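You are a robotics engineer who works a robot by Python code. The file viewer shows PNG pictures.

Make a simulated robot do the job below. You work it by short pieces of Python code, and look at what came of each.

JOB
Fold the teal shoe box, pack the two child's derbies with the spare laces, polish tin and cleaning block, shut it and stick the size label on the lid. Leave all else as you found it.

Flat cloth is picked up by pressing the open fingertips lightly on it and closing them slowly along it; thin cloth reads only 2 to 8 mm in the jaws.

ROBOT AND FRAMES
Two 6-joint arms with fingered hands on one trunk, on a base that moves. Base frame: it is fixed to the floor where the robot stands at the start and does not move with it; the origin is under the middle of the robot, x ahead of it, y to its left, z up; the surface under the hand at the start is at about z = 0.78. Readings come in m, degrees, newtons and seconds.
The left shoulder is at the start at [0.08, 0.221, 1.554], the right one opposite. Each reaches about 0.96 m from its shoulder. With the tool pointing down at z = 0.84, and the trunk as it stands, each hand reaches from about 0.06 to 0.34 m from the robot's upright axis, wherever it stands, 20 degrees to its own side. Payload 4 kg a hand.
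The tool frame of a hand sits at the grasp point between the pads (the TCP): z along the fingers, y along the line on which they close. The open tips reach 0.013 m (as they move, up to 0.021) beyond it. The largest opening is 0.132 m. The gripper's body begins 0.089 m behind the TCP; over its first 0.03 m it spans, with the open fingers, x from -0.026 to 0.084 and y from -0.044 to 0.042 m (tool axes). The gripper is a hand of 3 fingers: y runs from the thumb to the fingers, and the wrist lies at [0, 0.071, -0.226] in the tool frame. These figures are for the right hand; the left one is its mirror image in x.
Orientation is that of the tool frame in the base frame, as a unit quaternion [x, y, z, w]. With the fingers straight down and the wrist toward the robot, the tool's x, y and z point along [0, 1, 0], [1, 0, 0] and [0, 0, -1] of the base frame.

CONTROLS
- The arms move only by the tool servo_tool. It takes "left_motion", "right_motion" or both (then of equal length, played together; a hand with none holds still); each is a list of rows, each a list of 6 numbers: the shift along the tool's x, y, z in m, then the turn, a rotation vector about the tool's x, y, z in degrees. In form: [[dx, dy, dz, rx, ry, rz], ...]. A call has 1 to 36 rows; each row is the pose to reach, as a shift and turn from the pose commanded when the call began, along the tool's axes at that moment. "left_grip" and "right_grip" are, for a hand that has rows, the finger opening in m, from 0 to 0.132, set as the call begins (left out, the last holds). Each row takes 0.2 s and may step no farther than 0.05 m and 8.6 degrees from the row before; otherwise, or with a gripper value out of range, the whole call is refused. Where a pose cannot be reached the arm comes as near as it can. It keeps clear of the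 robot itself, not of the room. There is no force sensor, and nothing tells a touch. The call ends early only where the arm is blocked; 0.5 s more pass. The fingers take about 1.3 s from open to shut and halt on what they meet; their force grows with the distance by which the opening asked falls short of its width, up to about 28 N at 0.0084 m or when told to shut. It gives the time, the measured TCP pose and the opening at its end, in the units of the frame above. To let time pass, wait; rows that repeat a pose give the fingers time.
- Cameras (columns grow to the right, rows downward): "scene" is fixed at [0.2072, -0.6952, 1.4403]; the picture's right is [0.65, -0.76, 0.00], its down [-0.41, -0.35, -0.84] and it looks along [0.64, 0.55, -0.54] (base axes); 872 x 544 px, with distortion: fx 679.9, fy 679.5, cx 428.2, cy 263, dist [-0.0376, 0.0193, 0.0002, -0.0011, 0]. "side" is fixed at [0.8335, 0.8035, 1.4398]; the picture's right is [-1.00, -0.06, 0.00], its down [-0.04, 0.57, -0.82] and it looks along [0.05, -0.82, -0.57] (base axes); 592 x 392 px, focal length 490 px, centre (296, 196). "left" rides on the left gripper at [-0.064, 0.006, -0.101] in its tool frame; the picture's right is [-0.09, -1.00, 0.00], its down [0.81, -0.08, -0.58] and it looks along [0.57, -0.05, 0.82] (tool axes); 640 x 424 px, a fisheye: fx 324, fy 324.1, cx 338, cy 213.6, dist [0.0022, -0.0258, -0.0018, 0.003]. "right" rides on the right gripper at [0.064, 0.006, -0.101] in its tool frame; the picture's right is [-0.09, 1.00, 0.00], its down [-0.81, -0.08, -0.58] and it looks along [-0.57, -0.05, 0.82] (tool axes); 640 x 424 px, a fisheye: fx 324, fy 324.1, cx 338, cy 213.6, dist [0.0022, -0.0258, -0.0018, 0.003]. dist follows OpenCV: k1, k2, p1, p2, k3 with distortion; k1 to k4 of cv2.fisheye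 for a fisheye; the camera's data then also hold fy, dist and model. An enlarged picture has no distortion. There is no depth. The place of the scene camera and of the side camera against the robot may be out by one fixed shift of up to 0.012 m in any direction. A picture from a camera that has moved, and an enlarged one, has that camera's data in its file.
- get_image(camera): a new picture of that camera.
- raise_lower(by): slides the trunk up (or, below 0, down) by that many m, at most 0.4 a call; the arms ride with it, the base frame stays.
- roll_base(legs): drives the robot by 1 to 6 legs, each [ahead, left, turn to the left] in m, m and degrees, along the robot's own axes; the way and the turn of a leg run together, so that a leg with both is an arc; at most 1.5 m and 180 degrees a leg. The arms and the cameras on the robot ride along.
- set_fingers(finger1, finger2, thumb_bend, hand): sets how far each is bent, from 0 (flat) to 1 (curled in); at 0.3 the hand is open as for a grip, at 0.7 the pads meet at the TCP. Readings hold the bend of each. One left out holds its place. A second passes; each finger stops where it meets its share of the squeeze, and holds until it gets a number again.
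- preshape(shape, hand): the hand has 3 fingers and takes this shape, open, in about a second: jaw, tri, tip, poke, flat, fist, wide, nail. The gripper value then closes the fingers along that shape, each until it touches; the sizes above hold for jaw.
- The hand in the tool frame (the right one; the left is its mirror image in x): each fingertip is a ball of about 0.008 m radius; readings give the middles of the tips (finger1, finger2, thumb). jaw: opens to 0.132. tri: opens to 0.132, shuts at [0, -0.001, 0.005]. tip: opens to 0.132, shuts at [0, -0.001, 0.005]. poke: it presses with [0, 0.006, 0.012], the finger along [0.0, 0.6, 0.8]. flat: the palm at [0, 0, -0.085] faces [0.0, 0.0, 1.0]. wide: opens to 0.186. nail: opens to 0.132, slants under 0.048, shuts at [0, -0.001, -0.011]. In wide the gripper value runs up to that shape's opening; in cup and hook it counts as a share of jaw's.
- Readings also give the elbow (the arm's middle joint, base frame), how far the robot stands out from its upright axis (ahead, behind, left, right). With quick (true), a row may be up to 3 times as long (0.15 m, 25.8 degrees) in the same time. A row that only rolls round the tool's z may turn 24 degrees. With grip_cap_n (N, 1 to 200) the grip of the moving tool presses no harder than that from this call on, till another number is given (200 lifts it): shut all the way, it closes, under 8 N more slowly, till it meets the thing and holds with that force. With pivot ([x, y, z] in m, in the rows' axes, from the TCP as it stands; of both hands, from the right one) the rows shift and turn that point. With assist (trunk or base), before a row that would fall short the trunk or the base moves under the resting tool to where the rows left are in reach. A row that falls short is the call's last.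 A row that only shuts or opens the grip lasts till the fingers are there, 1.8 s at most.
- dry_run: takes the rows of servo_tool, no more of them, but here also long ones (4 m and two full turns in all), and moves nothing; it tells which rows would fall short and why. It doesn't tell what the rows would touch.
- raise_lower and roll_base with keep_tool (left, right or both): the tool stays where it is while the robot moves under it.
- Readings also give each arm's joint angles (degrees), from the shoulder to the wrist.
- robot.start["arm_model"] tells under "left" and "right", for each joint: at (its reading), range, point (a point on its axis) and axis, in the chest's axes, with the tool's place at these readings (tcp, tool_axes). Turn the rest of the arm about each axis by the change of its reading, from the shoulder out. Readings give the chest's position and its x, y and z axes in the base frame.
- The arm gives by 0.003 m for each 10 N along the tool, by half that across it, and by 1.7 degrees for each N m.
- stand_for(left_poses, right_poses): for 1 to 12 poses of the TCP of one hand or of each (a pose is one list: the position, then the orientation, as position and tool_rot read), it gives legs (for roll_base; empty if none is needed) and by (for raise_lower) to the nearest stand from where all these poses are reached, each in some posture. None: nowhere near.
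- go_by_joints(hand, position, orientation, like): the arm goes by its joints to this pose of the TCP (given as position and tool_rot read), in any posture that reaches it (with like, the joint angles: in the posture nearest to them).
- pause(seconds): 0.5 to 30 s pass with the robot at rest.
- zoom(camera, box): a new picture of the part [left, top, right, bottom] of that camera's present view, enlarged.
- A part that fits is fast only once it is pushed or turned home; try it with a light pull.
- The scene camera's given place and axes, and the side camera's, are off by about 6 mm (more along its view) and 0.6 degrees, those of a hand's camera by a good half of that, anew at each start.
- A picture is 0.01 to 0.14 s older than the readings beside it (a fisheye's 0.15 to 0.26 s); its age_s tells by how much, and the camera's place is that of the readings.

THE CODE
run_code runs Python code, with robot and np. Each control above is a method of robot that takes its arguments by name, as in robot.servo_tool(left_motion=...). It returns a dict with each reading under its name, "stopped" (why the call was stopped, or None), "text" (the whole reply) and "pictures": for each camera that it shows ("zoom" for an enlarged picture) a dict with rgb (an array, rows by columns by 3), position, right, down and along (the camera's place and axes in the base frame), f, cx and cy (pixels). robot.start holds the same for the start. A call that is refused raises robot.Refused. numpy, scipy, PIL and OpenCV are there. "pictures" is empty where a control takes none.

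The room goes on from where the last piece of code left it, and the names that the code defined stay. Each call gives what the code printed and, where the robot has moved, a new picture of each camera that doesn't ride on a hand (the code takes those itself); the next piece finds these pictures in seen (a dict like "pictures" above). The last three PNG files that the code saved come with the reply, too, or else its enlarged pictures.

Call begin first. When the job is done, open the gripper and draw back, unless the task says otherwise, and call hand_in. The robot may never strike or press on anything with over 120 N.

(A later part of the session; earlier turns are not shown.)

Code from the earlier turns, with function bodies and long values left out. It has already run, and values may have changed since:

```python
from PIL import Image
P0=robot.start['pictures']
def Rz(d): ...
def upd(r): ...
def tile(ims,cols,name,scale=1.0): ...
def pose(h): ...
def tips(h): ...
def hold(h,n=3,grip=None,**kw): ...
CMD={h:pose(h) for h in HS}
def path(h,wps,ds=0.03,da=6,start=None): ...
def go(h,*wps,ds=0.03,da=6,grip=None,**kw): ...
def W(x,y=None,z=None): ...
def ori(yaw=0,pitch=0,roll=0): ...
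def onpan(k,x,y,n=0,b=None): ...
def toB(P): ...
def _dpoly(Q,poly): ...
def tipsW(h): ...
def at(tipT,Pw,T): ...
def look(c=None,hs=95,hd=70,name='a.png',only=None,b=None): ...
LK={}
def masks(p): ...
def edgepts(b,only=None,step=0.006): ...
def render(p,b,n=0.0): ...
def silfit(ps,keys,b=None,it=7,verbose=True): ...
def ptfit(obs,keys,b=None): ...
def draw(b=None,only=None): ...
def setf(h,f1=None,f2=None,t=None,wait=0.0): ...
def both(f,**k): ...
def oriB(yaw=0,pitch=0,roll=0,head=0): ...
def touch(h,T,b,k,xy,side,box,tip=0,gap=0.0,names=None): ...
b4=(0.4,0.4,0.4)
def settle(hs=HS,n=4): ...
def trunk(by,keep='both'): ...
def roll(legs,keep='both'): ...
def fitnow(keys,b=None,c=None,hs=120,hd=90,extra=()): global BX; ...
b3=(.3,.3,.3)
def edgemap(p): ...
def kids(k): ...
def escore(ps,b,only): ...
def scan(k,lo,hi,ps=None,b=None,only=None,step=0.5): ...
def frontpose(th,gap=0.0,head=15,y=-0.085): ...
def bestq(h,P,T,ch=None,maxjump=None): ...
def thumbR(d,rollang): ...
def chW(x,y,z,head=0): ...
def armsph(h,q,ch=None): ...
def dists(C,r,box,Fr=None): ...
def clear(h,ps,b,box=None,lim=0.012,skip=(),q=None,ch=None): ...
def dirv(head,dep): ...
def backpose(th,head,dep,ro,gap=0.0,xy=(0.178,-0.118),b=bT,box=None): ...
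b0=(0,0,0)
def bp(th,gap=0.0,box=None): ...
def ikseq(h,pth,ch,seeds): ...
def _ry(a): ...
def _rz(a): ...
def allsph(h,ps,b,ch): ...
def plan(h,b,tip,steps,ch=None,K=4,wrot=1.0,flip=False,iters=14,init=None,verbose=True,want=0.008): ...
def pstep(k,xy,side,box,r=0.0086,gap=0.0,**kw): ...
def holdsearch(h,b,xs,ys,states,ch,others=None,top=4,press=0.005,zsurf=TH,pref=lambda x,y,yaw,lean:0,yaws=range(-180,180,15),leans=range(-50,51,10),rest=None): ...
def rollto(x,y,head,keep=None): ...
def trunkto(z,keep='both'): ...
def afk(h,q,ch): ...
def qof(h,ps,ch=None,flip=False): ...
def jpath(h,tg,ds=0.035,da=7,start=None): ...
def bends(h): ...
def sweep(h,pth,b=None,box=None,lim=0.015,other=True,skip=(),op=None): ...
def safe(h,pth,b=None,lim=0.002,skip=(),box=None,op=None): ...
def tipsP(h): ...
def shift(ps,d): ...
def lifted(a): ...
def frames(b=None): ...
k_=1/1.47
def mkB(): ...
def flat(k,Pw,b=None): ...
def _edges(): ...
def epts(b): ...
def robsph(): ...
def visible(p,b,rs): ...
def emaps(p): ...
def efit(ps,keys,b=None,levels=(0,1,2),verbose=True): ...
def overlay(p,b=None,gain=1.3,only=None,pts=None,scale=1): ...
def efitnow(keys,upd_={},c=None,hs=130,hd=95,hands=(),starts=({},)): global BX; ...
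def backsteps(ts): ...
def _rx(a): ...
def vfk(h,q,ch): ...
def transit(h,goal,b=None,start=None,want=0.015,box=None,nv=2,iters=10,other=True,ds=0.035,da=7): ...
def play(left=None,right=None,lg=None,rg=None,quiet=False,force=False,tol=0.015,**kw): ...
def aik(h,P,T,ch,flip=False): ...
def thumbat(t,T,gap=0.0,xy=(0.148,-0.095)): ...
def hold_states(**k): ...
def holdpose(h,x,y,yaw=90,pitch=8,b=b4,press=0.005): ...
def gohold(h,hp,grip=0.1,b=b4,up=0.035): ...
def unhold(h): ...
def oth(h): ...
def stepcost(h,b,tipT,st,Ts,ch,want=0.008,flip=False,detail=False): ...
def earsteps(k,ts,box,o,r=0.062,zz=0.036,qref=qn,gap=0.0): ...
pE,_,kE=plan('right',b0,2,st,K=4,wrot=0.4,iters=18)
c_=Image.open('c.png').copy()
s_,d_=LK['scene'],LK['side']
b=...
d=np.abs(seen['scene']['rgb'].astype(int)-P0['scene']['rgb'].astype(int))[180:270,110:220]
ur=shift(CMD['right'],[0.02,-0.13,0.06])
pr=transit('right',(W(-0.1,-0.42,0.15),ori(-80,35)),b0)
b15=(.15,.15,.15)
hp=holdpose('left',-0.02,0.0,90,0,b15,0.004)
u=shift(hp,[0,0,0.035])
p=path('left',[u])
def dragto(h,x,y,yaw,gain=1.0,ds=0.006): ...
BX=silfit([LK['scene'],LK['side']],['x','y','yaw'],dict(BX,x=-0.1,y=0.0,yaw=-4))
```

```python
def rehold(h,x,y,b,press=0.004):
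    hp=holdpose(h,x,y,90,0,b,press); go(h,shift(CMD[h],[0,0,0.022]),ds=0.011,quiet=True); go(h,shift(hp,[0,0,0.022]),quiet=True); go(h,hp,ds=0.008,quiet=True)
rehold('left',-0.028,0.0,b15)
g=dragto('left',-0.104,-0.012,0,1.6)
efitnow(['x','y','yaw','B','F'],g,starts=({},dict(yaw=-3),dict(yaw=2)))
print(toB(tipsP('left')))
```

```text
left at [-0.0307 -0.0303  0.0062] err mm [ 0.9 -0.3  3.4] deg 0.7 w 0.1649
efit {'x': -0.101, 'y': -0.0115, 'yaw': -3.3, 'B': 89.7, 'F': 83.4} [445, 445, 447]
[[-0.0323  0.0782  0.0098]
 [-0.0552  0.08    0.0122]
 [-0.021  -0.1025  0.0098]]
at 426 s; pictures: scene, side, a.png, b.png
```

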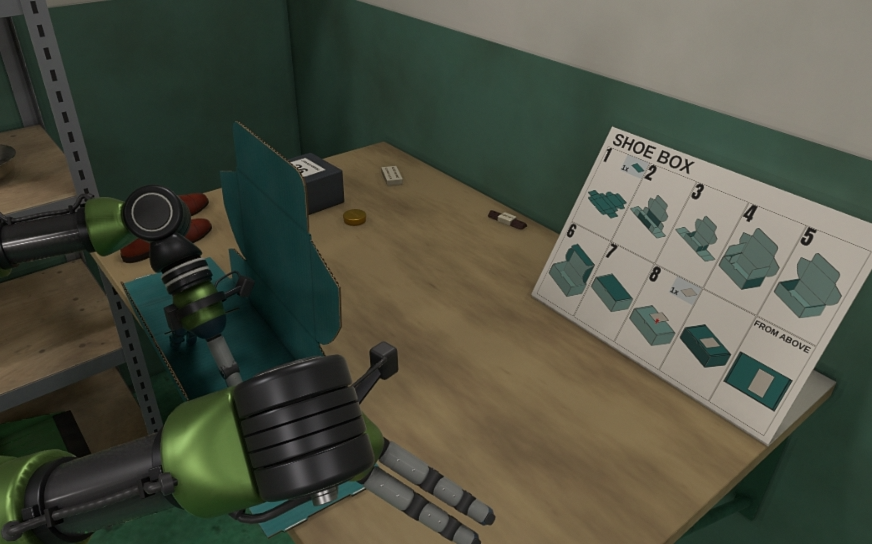

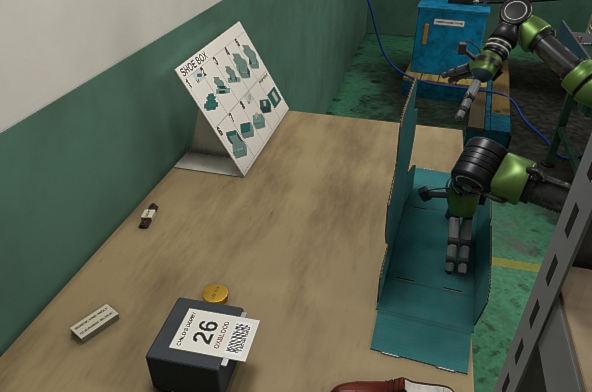

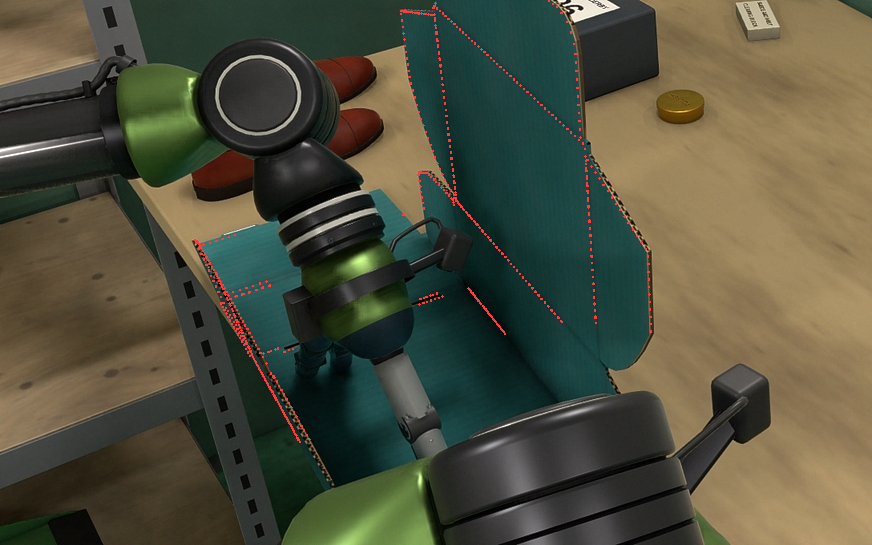

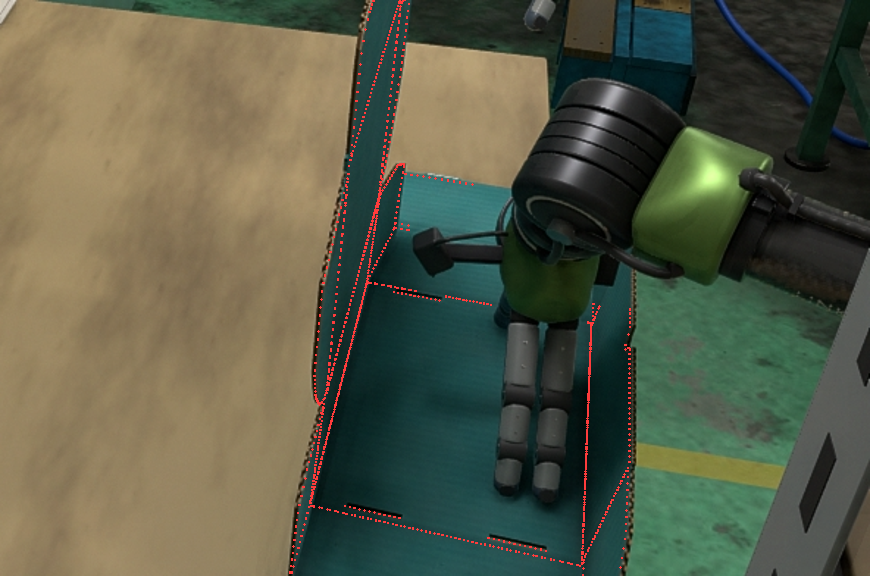

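```python
rehold('left',-0.022,0.055,b15,0.007); print(toB(tipsP('left')),(pose('left')[0]-CMD['left'][0])*1000)
efitnow(['x','y','yaw','B','eBR'])
o=oth('right'); Bm=dict(BX,B=91,lid=0)
st=earsteps('eBR',[5],BX,o,gap=0.012)+earsteps('eBR',range(4,137,6),Bm,o)
pE,_,kE=plan('right',b0,2,st,K=4,wrot=0.4,iters=18)
a0=shift(pE[0],[0.0,-0.04,0.0])
pr=transit('right',a0,b0); pr+=path('right',[pE[0]],start=a0,ds=0.012); safe('right',pr,b0)
play(right=pr); play(right=path('right',pE[1:11],ds=0.01))
efitnow(['x','y','yaw','B','eBR'],dict(eBR=50,B=92),hands=('right',),starts=({},dict(eBR=35,yaw=-6)))
```

```text
[[-0.0092  0.1426  0.0084]
 [-0.0328  0.1505  0.0116]
 [-0.0207 -0.0348  0.0079]] [ 0.478  -0.4759  5.2   ]
efit {'x': -0.101, 'y': -0.011, 'yaw': -3.3, 'B': 89.7, 'eBR': 8.9} score 409
plan cost 0.21
  5 z [ 0.39  0.2  -0.9 ] y [ 0.46 -0.89 -0.  ] [ 20  32  51  45 -96  37] mg 19 {}
  46 z [ 0.49  0.14 -0.86] y [ 0.35 -0.93  0.05] [ 21  14  79  46 -95  44] mg 20 {'eBR': (0, 'th.3tip')}
  88 z [ 0.58  0.11 -0.8 ] y [ 0.27 -0.96  0.07] [ 18   4  91  48 -87  47] mg 28 {'eBR': (0, 'th.3tip')}
  136 z [ 0.65  0.07 -0.75] y [ 0.2  -0.98  0.09] [ 10   0  94  48 -75  51] mg 29 {'eBR': (0, 'th.3tip')}
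sweep right n 11 mg 4 {}
right at [ 0.1535 -0.2801  0.0265] err mm [ 1.  -2.1  2.7] deg 0.6 w 0.1931
right at [ 0.0763 -0.2645  0.0316] err mm [-0.  -2.1  1.9] deg 0.5 w 0.185
efit {'x': -0.1015, 'y': -0.011, 'yaw': -3.4, 'B': 93.1, 'eBR': 49.4} [557, 558]
at 436 s; pictures: scene, side, a.png, b.png, c.png
```

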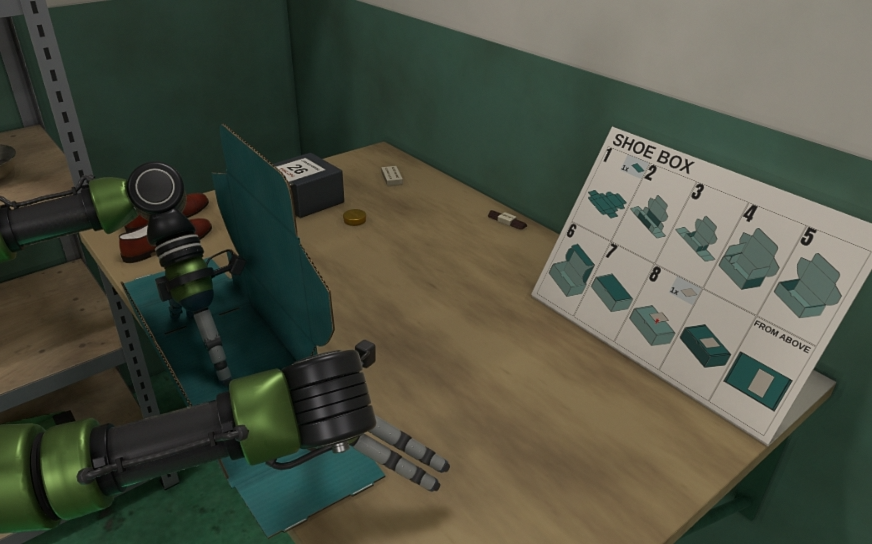

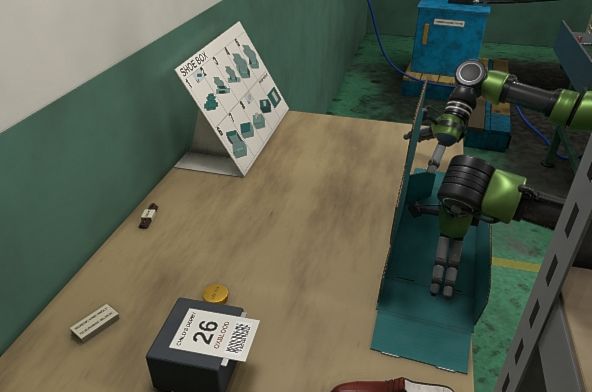

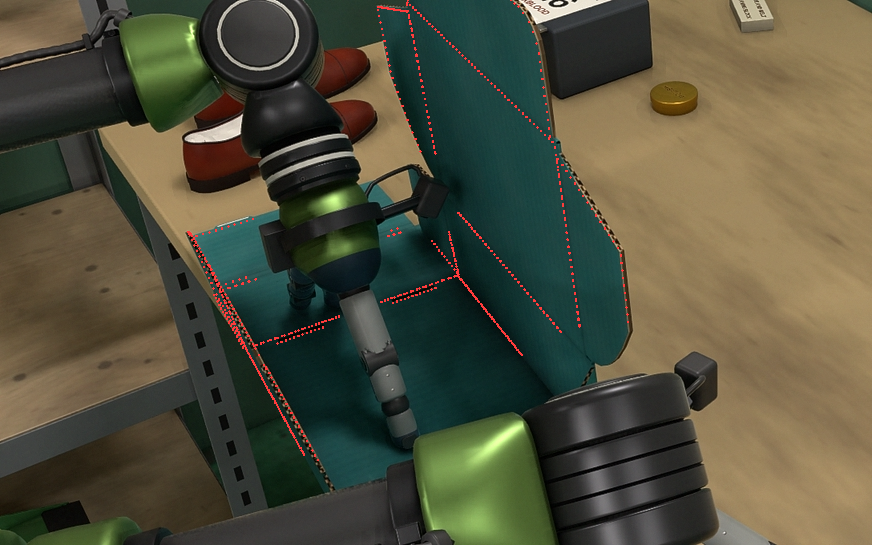

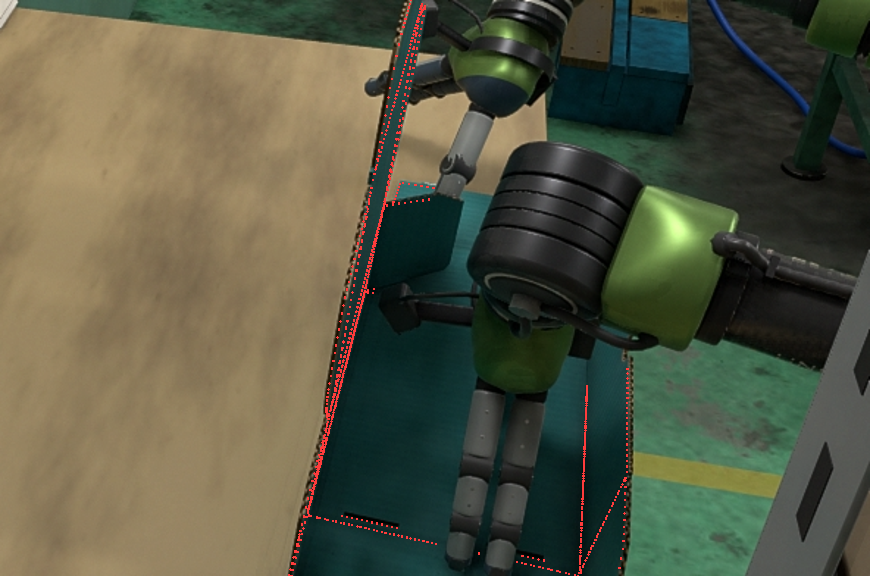

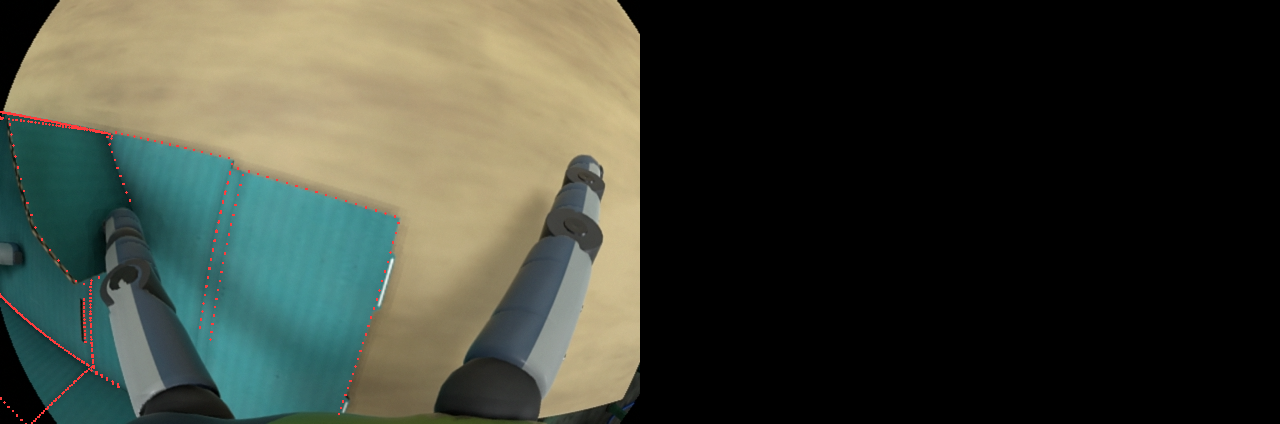

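```python
play(right=path('right',pE[11:],ds=0.01))
efitnow(['x','y','yaw','B','eBR'],dict(B=90),hands=('right',),starts=(dict(eBR=112),dict(eBR=126)))
print(tips('right')[2],flat('eBR',tipsW('right')[2]))
```

```text
right at [ 0.0615 -0.1866  0.0359] err mm [-0.7  1.3  1.8] deg 0.6 w 0.199
efit {'x': -0.1007, 'y': -0.0117, 'yaw': -3.2, 'B': 88.6, 'eBR': 139.7} [496, 508]
[-0.0003 -0.1101 -0.021 ] [ 0.1212 -0.1973 -0.0157]
at 439 s; pictures: scene, side, a.png, b.png, c.png
```

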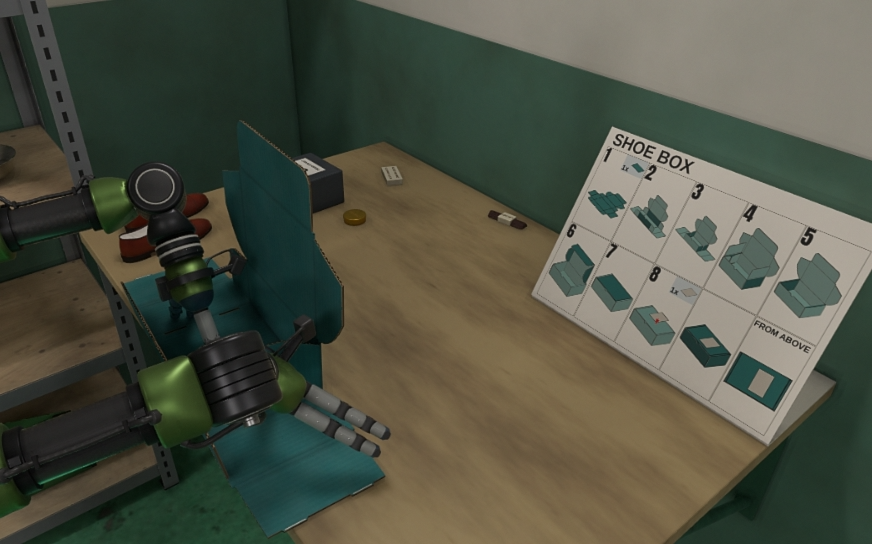

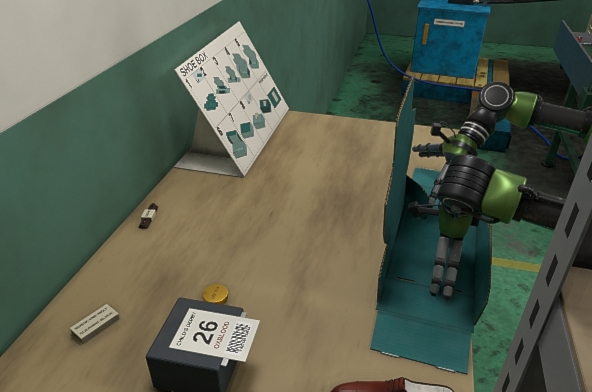

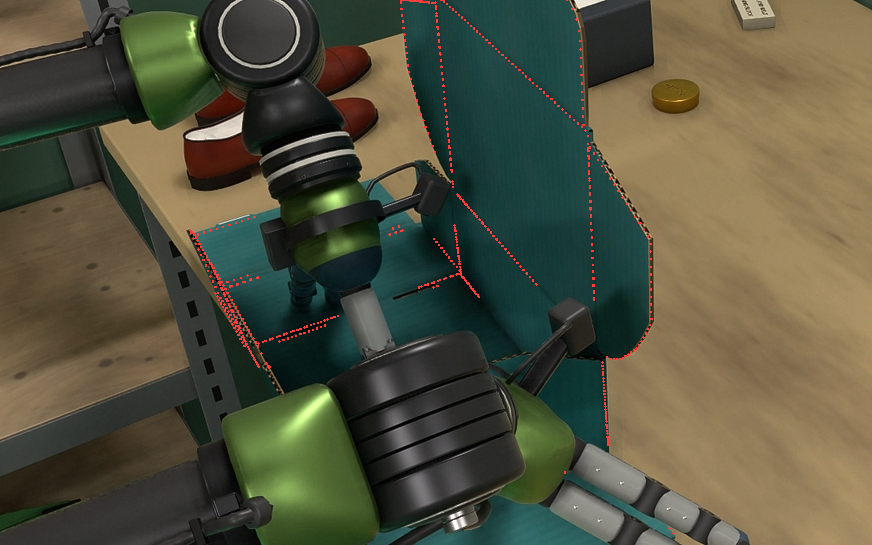

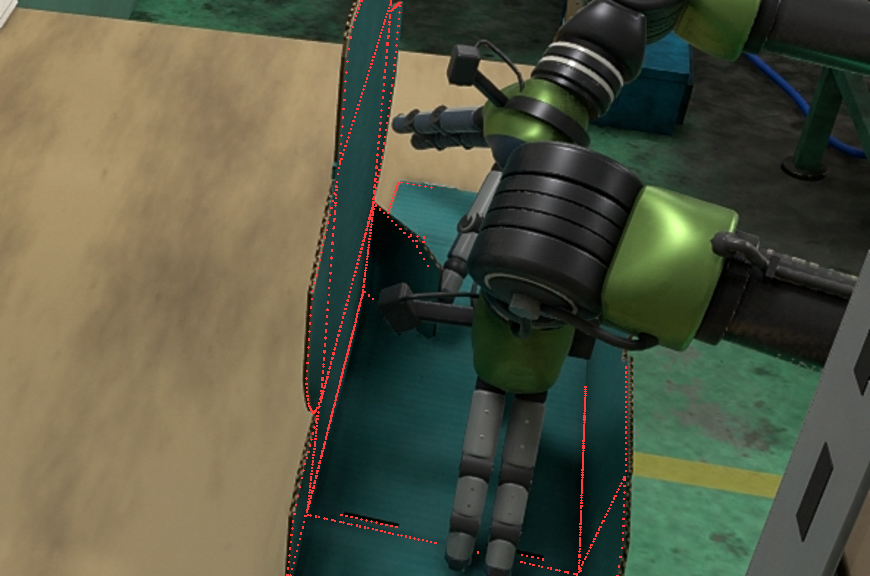

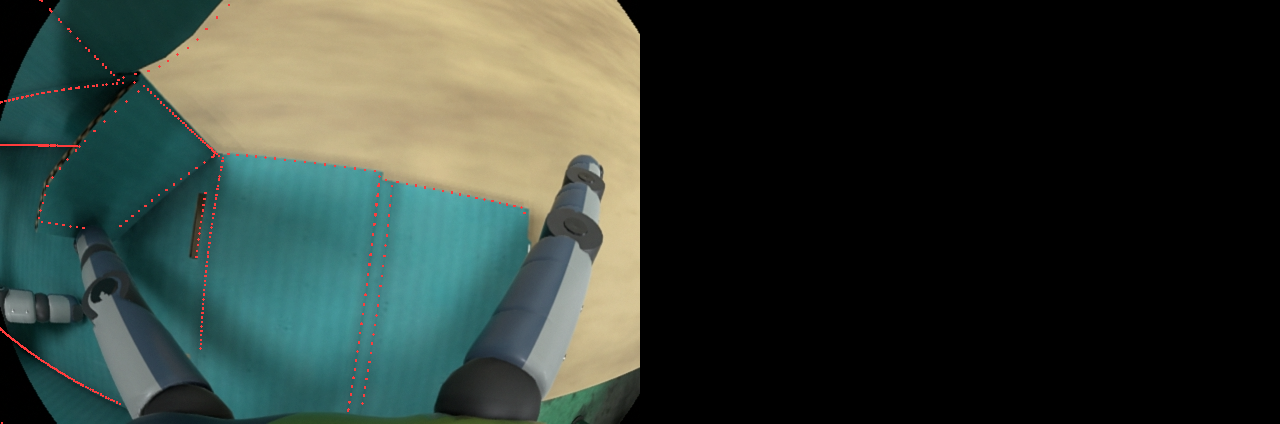

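```python
play(right=path('right',pE[-2:11:-1],ds=0.012))
efitnow(['x','y','yaw','B','eBR'],dict(),hands=('right',),starts=(dict(eBR=80),dict(eBR=92),dict(eBR=104)))
```

```text
right at [ 0.0673 -0.2519  0.0326] err mm [1.5 0.  2.3] deg 0.4 w 0.1968
efit {'x': -0.0902, 'y': -0.0117, 'yaw': 0.7, 'B': 84.2, 'eBR': 80.7} [543, 543, 544]
at 442 s; pictures: scene, side, a.png, b.png, c.png
```

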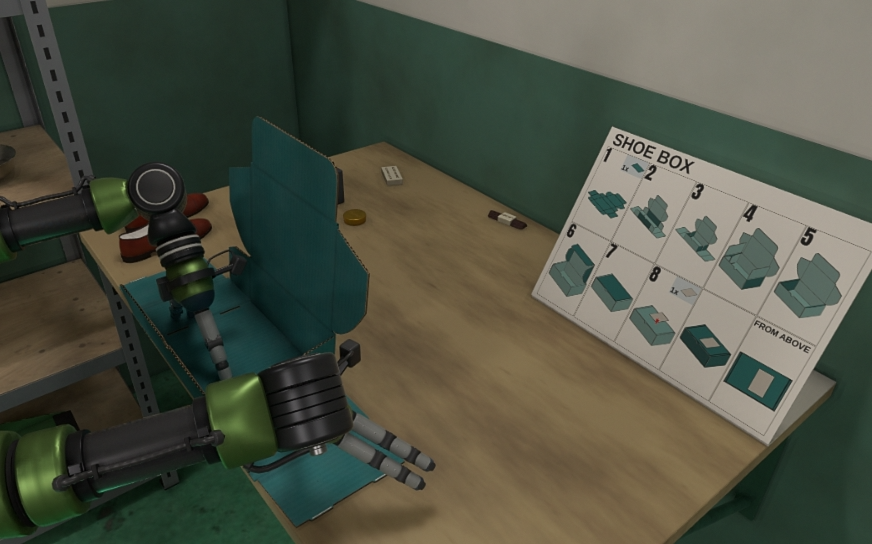

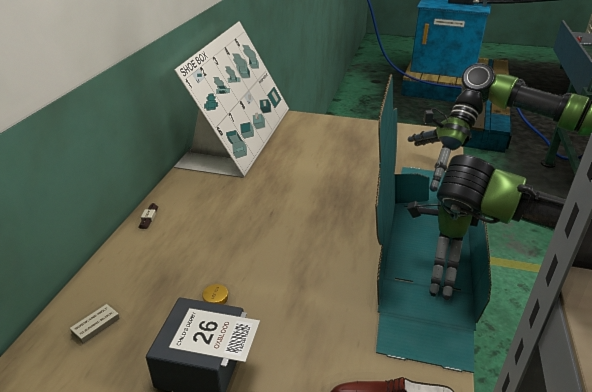

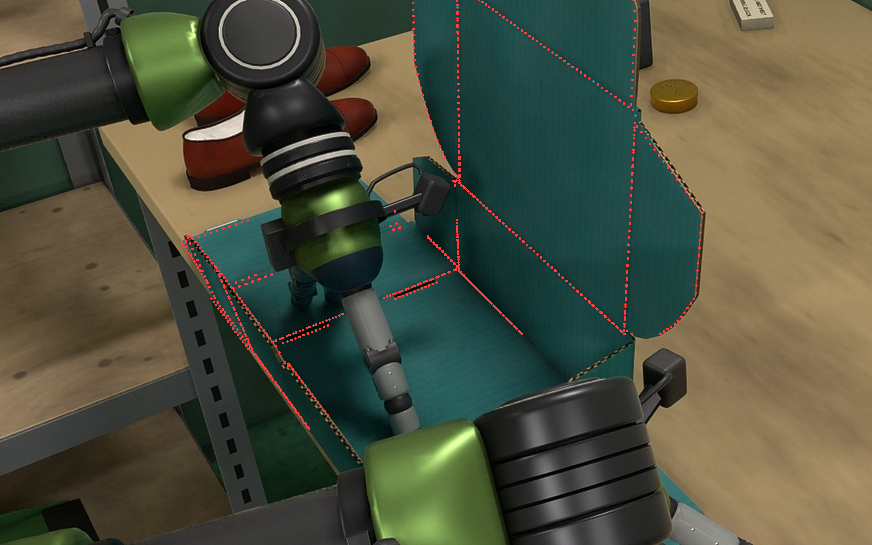

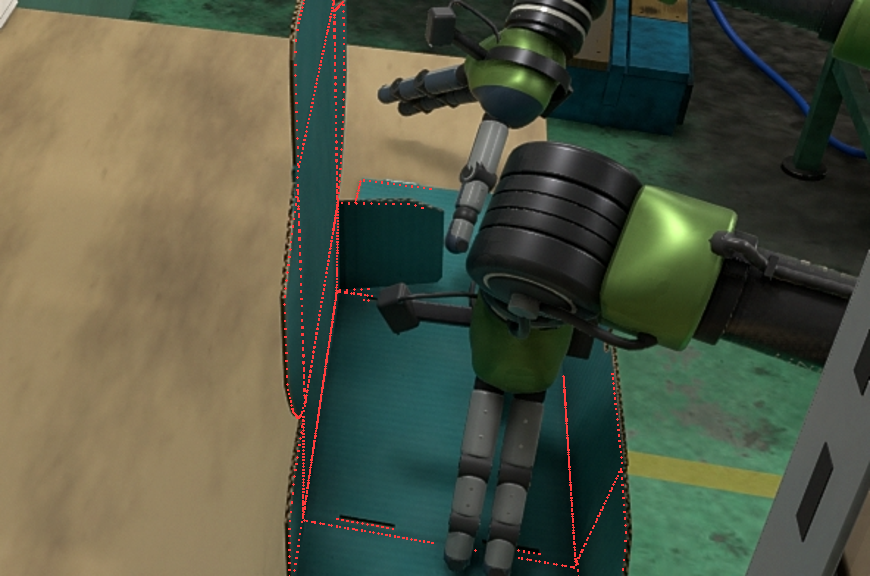

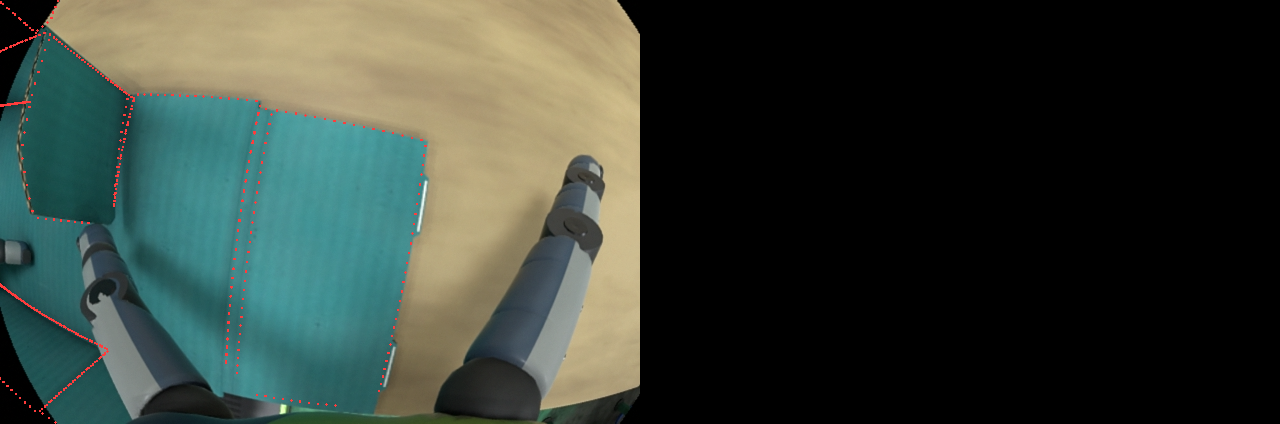

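```python
go('right',shift(CMD['right'],[0,-0.03,0.0]),quiet=True)
upd(robot.preshape(shape='wide',hand='right')); hold('right',3,0.186); print(tips('right'),bends('right'))
bW=bends('right'); tW=tips('right')[2]*[0,1,1]
rehold('left',-0.022,0.06,b15,0.007)
o=oth('right'); Bm=dict(BX,B=87,lid=0)
st=earsteps('eBR',[80],BX,o,r=0.052,gap=0.012)+earsteps('eBR',range(80,147,6),Bm,o,r=0.052)
pE,_,kE=plan('right',bW,tW,st,K=2,wrot=0.4,init=[CMD['right'][1]])
pr=path('right',[pE[0]]); safe('right',pr,bW); play(right=pr)
play(right=path('right',pE[1:],ds=0.008))
efitnow(['x','y','yaw','B','eBR'],dict(B=87),hands=('right',),starts=(dict(eBR=130),dict(eBR=142)))
print(tips('right')[2],flat('eBR',tipsW('right')[2]))
```

```text
[[ 0.012   0.1026 -0.0133]
 [-0.0128  0.0999 -0.0122]
 [-0.0004 -0.1002 -0.0128]] (0.0, 0.03, 0.04)
plan cost 0.01
  80 z [ 0.64  0.02 -0.77] y [ 0.13 -0.99  0.08] [ 18   6  88  49 -82  47] mg 33 {}
  146 z [ 0.64  0.03 -0.77] y [ 0.14 -0.99  0.07] [  9   5  89  48 -76  52] mg 39 {'eBR': (0, 'th.3tip')}
sweep right n 2 mg 27 {'eBR': (13, 'th.3tip', 1)}
right at [ 0.0586 -0.2541  0.0413] err mm [-0.9  0.4  1.4] deg 0.6 w 0.1827
right at [ 0.0691 -0.188   0.038 ] err mm [ 0.4 -2.   1.4] deg 0.7 w 0.1852
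efit {'x': -0.0897, 'y': -0.0118, 'yaw': 1.0, 'B': 79.3, 'eBR': 143.5} [533, 533]
[ 0.0009 -0.1057 -0.0158] [ 0.1157 -0.1847 -0.0122]
at 452 s; pictures: scene, side, a.png, b.png, c.png
```

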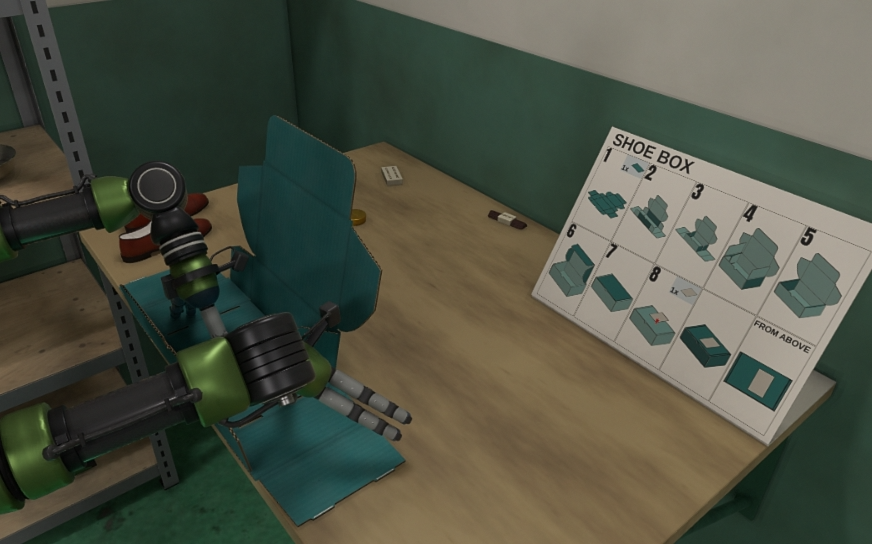

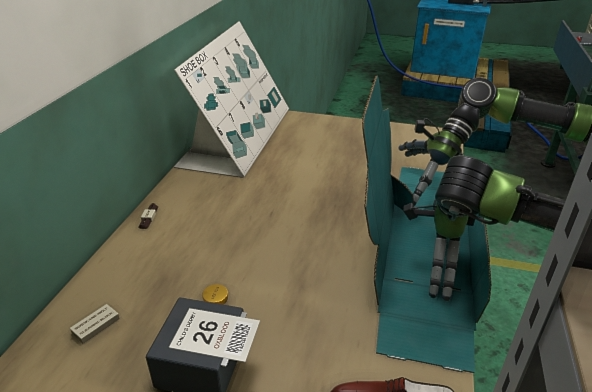

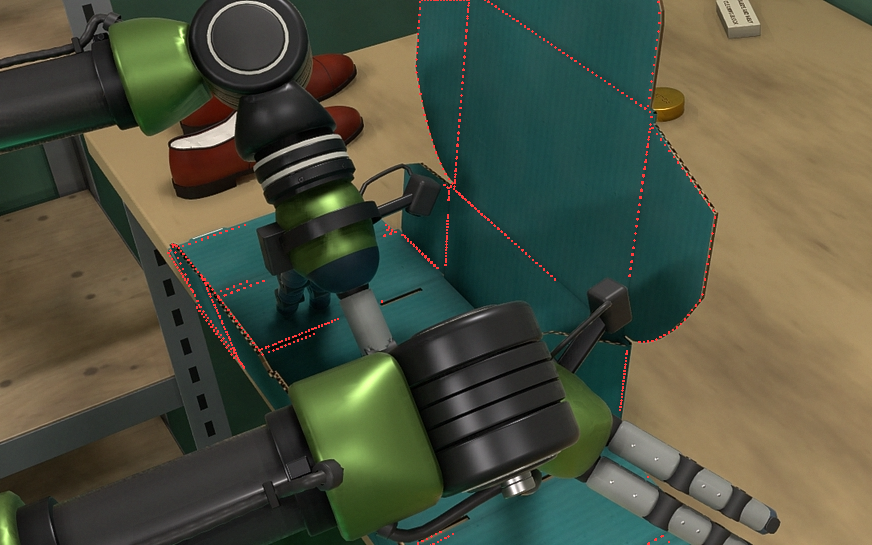

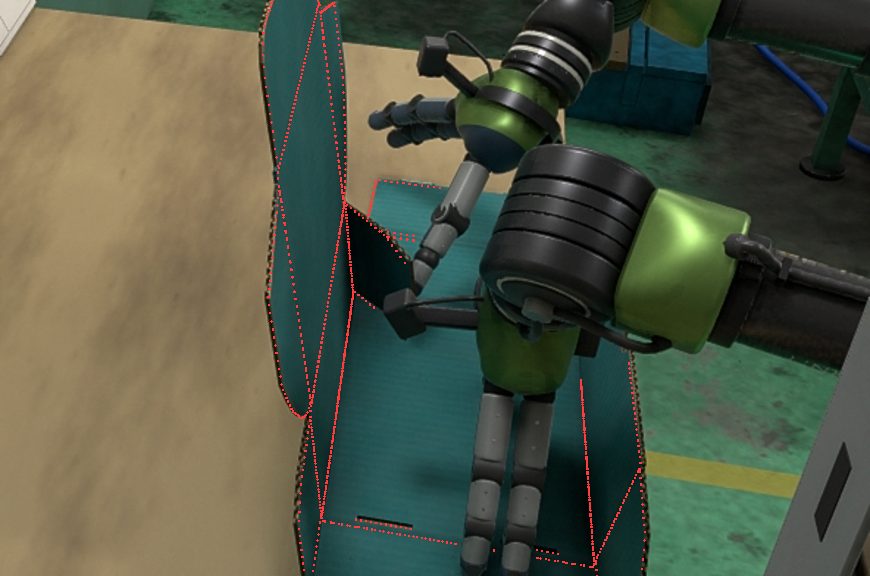

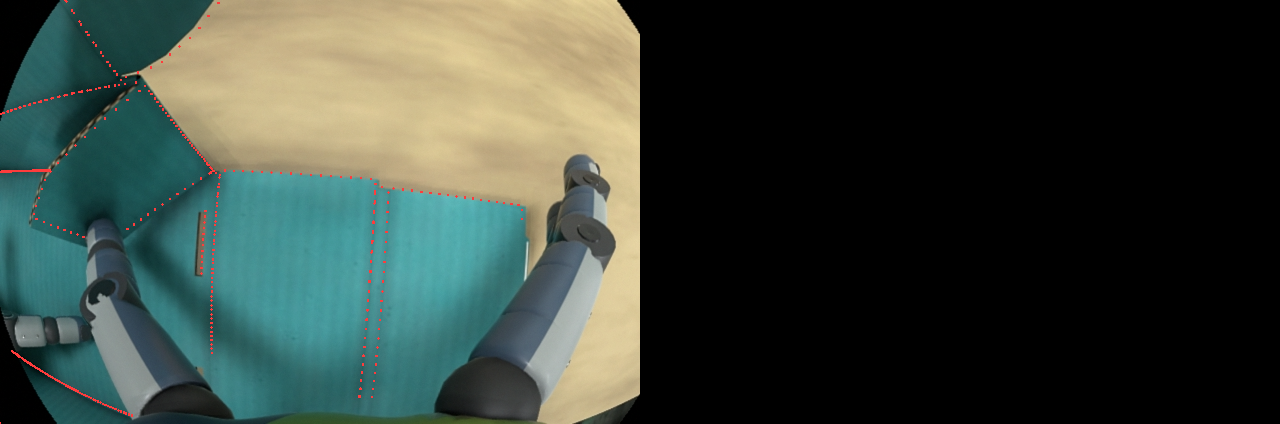

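```python
Tk=CMD['right'][1]
rel=[at(tW,s['p'],Tk) for s in earsteps('eBR',range(138,63,-6),dict(BX,B=84),None,r=0.055)]
play(right=path('right',rel,ds=0.012))
efitnow(['x','y','yaw','B','eBR'],dict(B=83),hands=('right',),starts=(dict(eBR=80),dict(eBR=92),dict(eBR=104)))
```

```text
right at [ 0.0612 -0.2544  0.0402] err mm [-0.3  0.8  0.9] deg 0.6 w 0.1852
efit {'x': -0.0895, 'y': -0.0123, 'yaw': 1.0, 'B': 82.3, 'eBR': 100.6} [542, 542, 542]
at 455 s; pictures: scene, side, a.png, b.png, c.png
```

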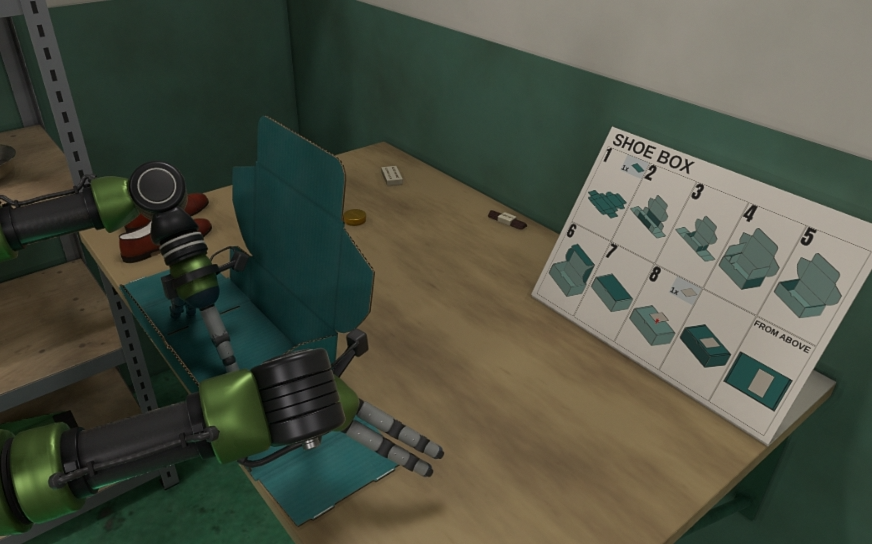

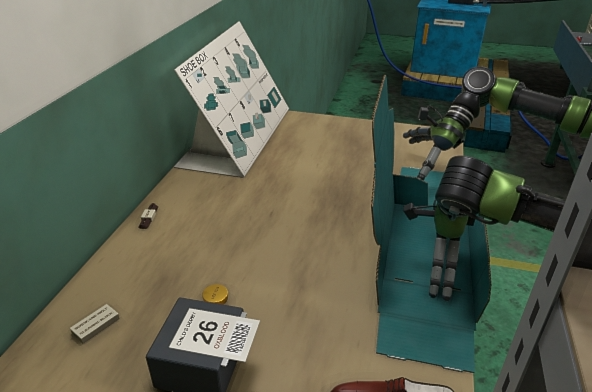

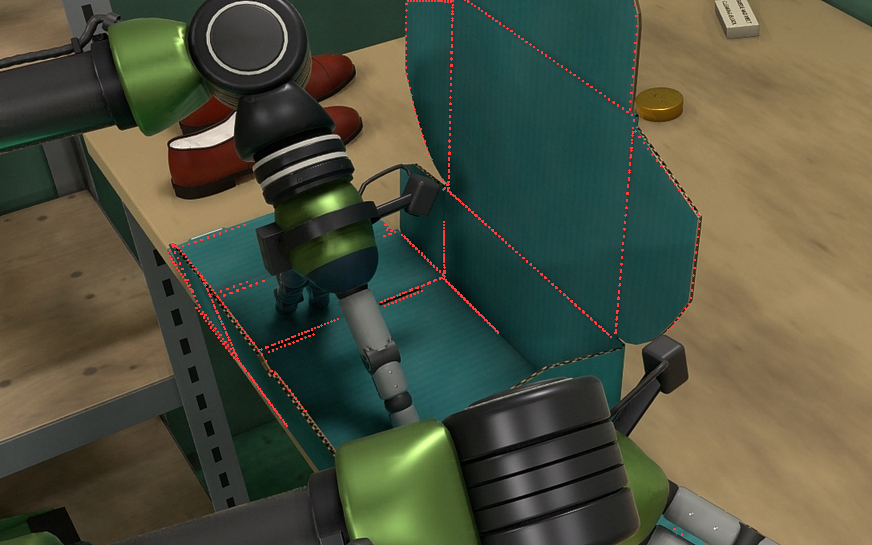

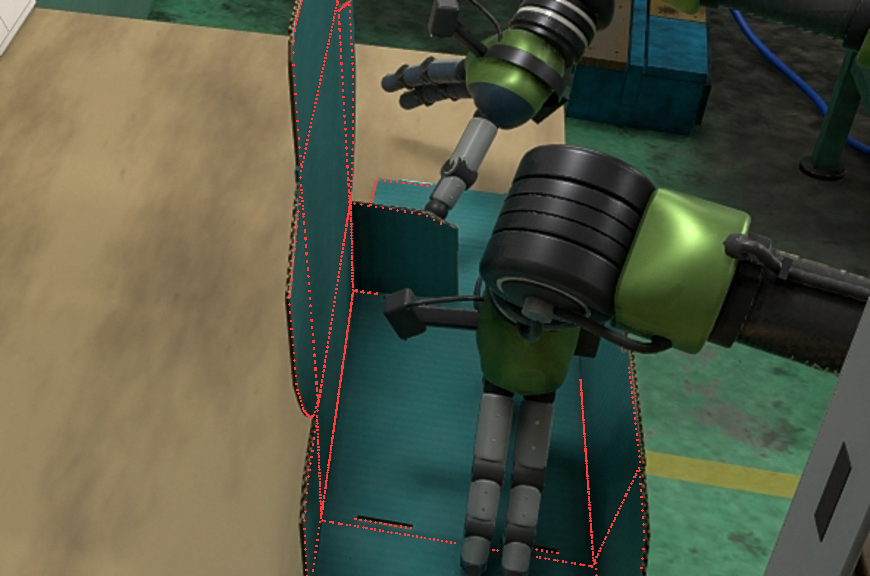

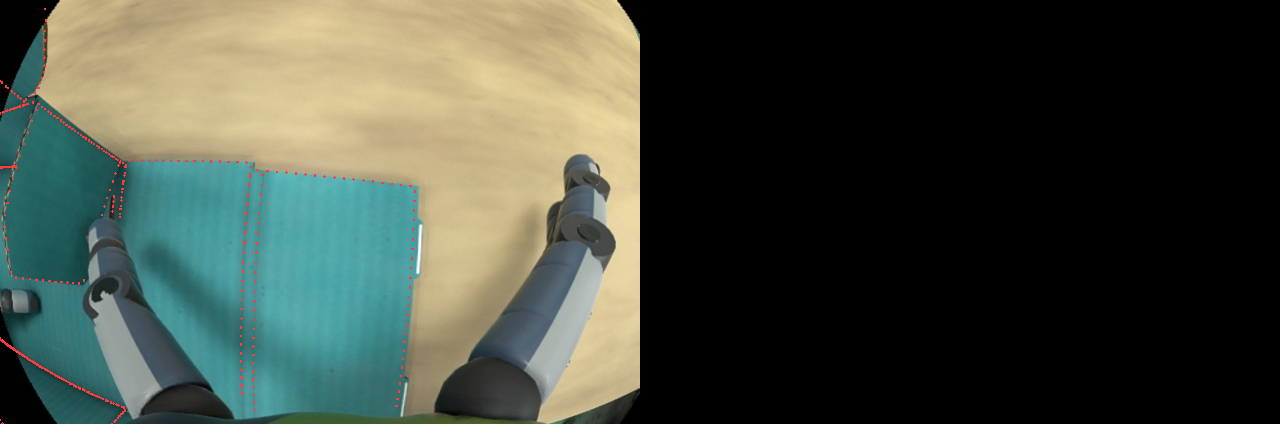

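```python
def foldear(h,k,end=140,wall0=None,init=None):
    global BX
    o=oth(h); wl=k[1]; bW=bends(h); tW=tips(h)[2]*[0,1,1]
    st=earsteps(k,[BX[k]],BX,o,r=0.056,gap=0.012)
    for t in np.linspace(BX[k]+2,end,24):
        w=np.interp(t,[0,30,90,140],[BX[wl]+3,92,90,83]); st+=earsteps(k,[t],dict(BX,**{wl:w}),o,r=np.interp(t,[0,60],[0.057,0.052]))
    pE,_,kE=plan(h,bW,tW,st,K=3,wrot=0.5,iters=14,init=init)
    return pE,bW,tW
def relear(h,k,tW,end=140):
    Tk=CMD[h][1]; wl=k[1]
    play(**{h:path(h,[at(tW,s['p'],Tk) for s in earsteps(k,np.arange(end-4,65,-6),dict(BX,**{wl:85}),None,r=0.055)],ds=0.012)})
efitnow(['F','eFR'])
pE,bW,tW=foldear('right','eFR')
a0=shift(pE[0],[-0.01,-0.045,0.01])
pr=transit('right',a0,bW); pr+=path('right',[pE[0]],start=a0,ds=0.012); safe('right',pr,bW)
play(right=pr); play(right=path('right',pE[1:],ds=0.01))
efitnow(['x','y','yaw','F','eFR'],dict(F=82),hands=('right',),starts=(dict(eFR=125),dict(eFR=138)))
print(tips('right')[2],flat('eFR',tipsW('right')[2]))
```

```text
efit {'F': 83.4, 'eFR': 0.0} score 431
plan cost 0.10
  0.0 z [ 0.55  0.02 -0.83] y [ 0.14 -0.99  0.07] [ 30 -10 105  47 -96  44] mg 15 {}
  68.0 z [ 0.55  0.02 -0.83] y [ 0.14 -0.99  0.07] [ 21  -2  98  47 -90  50] mg 25 {'eFR': (0, 'th.3tip')}
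  140.0 z [ 0.56  0.02 -0.83] y [ 0.14 -0.99  0.07] [ 12  -6 103  45 -84  57] mg 23 {'eFR': (0, 'th.3tip')}
sweep right n 14 mg 12 {'eFR': (12, 'th.3tip', 13)}
right at [-0.087  -0.282   0.0325] err mm [-1.5  0.5  3.6] deg 0.3 w 0.1852
right at [-0.0224 -0.1932  0.0382] err mm [ 0.7 -0.1  1.9] deg 0.6 w 0.1843
efit {'x': -0.0897, 'y': -0.012, 'yaw': 0.9, 'F': 79.9, 'eFR': 138.2} [617, 617]
[ 0.0003 -0.1018 -0.0139] [-0.1163 -0.1789 -0.0125]
at 464 s; pictures: scene, side, a.png, b.png, c.png
```

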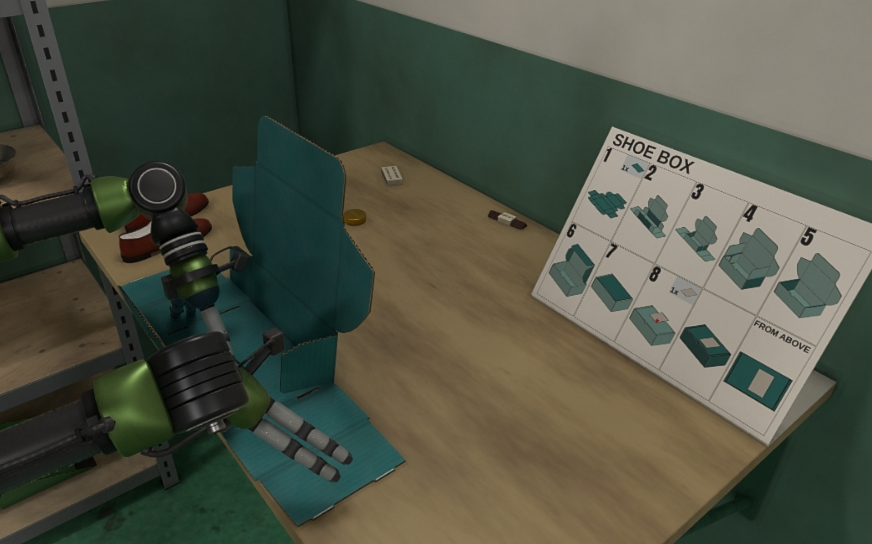

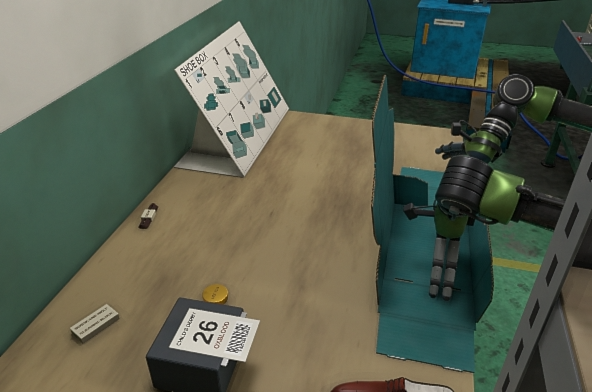

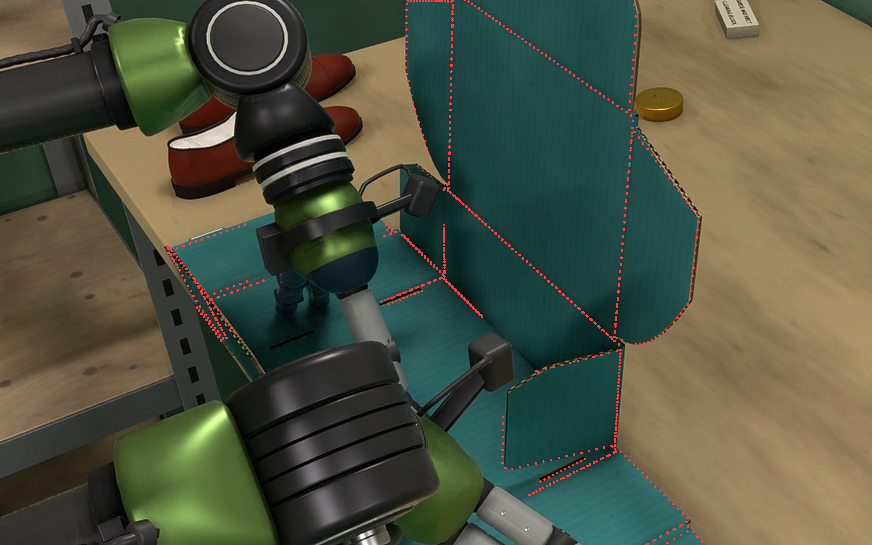

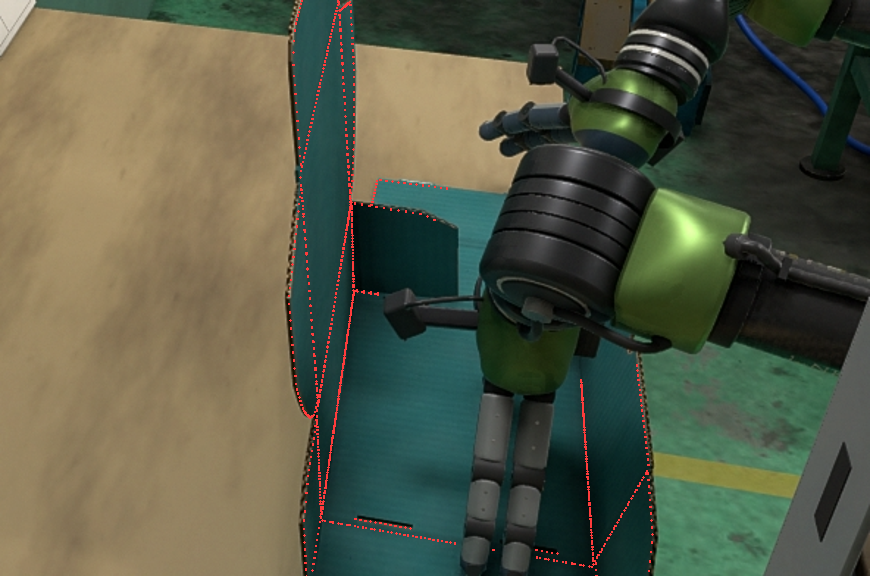

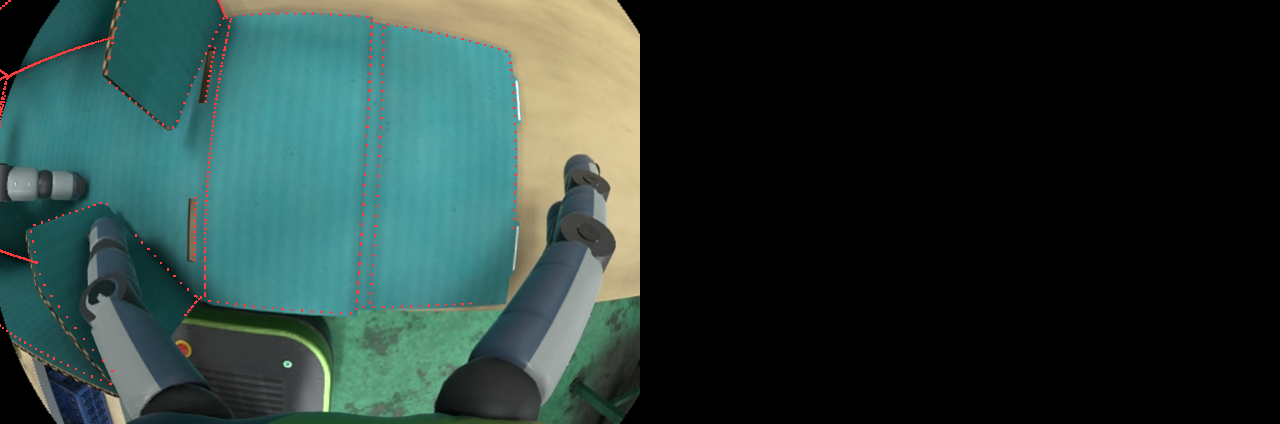

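```python
relear('right','eFR',tW)
efitnow(['x','y','yaw','F','eFR'],dict(F=82),hands=('right',),starts=(dict(eFR=85),dict(eFR=100)))
u=shift(CMD['right'],[0,-0.03,0.12]); p=path('right',[shift(CMD['right'],[0,-0.015,0.0]),u]); safe('right',p); play(right=p)
# left hand out: close a little first so it passes the ears
go('left',shift(CMD['left'],[0,0,0.02]),ds=0.01,quiet=True)
upd(robot.preshape(shape='wide',hand='left')); 
p=path('left',[shift(CMD['left'],[-0.01,0.01,0.11]),shift(CMD['left'],[-0.02,0.18,0.12])]); safe('left',p,skip=('base','table','oL')); play(p); hold('left',3,0.186)
upd(robot.preshape(shape='jaw',hand='right')); hold('right',3,0.132)
hp=holdpose('right',-0.022,-0.02,90,0,b3,0.007); print(clear('right',hp,b3,dict(BX,eBL=142,eFL=142),0.02))
gohold('right',hp,0.132,b3)
print(toB(tipsP('right')),(pose('right')[0]-CMD['right'][0])*1000)
efitnow(['x','y','yaw','F','B','eBL','eFL'])
```

```text
right at [-0.0135 -0.2558  0.038 ] err mm [ 0.8 -1.2  2.3] deg 0.5 w 0.1851
efit {'x': -0.0895, 'y': -0.0112, 'yaw': 1.0, 'F': 80.2, 'eFR': 97.1} [614, 614]
sweep right n 6 mg 9 {}
right at [-0.013  -0.2849  0.1576] err mm [1.8 0.5 1.9] deg 0.5 w 0.1851
sweep left n 10 mg -1 {}
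check left n 10 margin 0@9 err 0.0086 maxstep 5 [   9.   12.    0.  105.   45. -115.  102.]
Traceback (most recent call last):
  File "code80", line 8, in <module>
    p=path('left',[shift(CMD['left'],[-0.01,0.01,0.11]),shift(CMD['left'],[-0.02,0.18,0.12])]); safe('left',p,skip=('base','table','oL')); play(p); hold('left',3,0.186)
                                                                                                                                           ~~~~^^^
  File "code60", line 8, in play
    check(h,p); raise Halt('out of reach '+h)
                ^^^^^^^^^^^^^^^^^^^^^^^^^^^^^
Halt: out of reach left
at 471 s; pictures: scene, side, a.png, b.png, c.png
```

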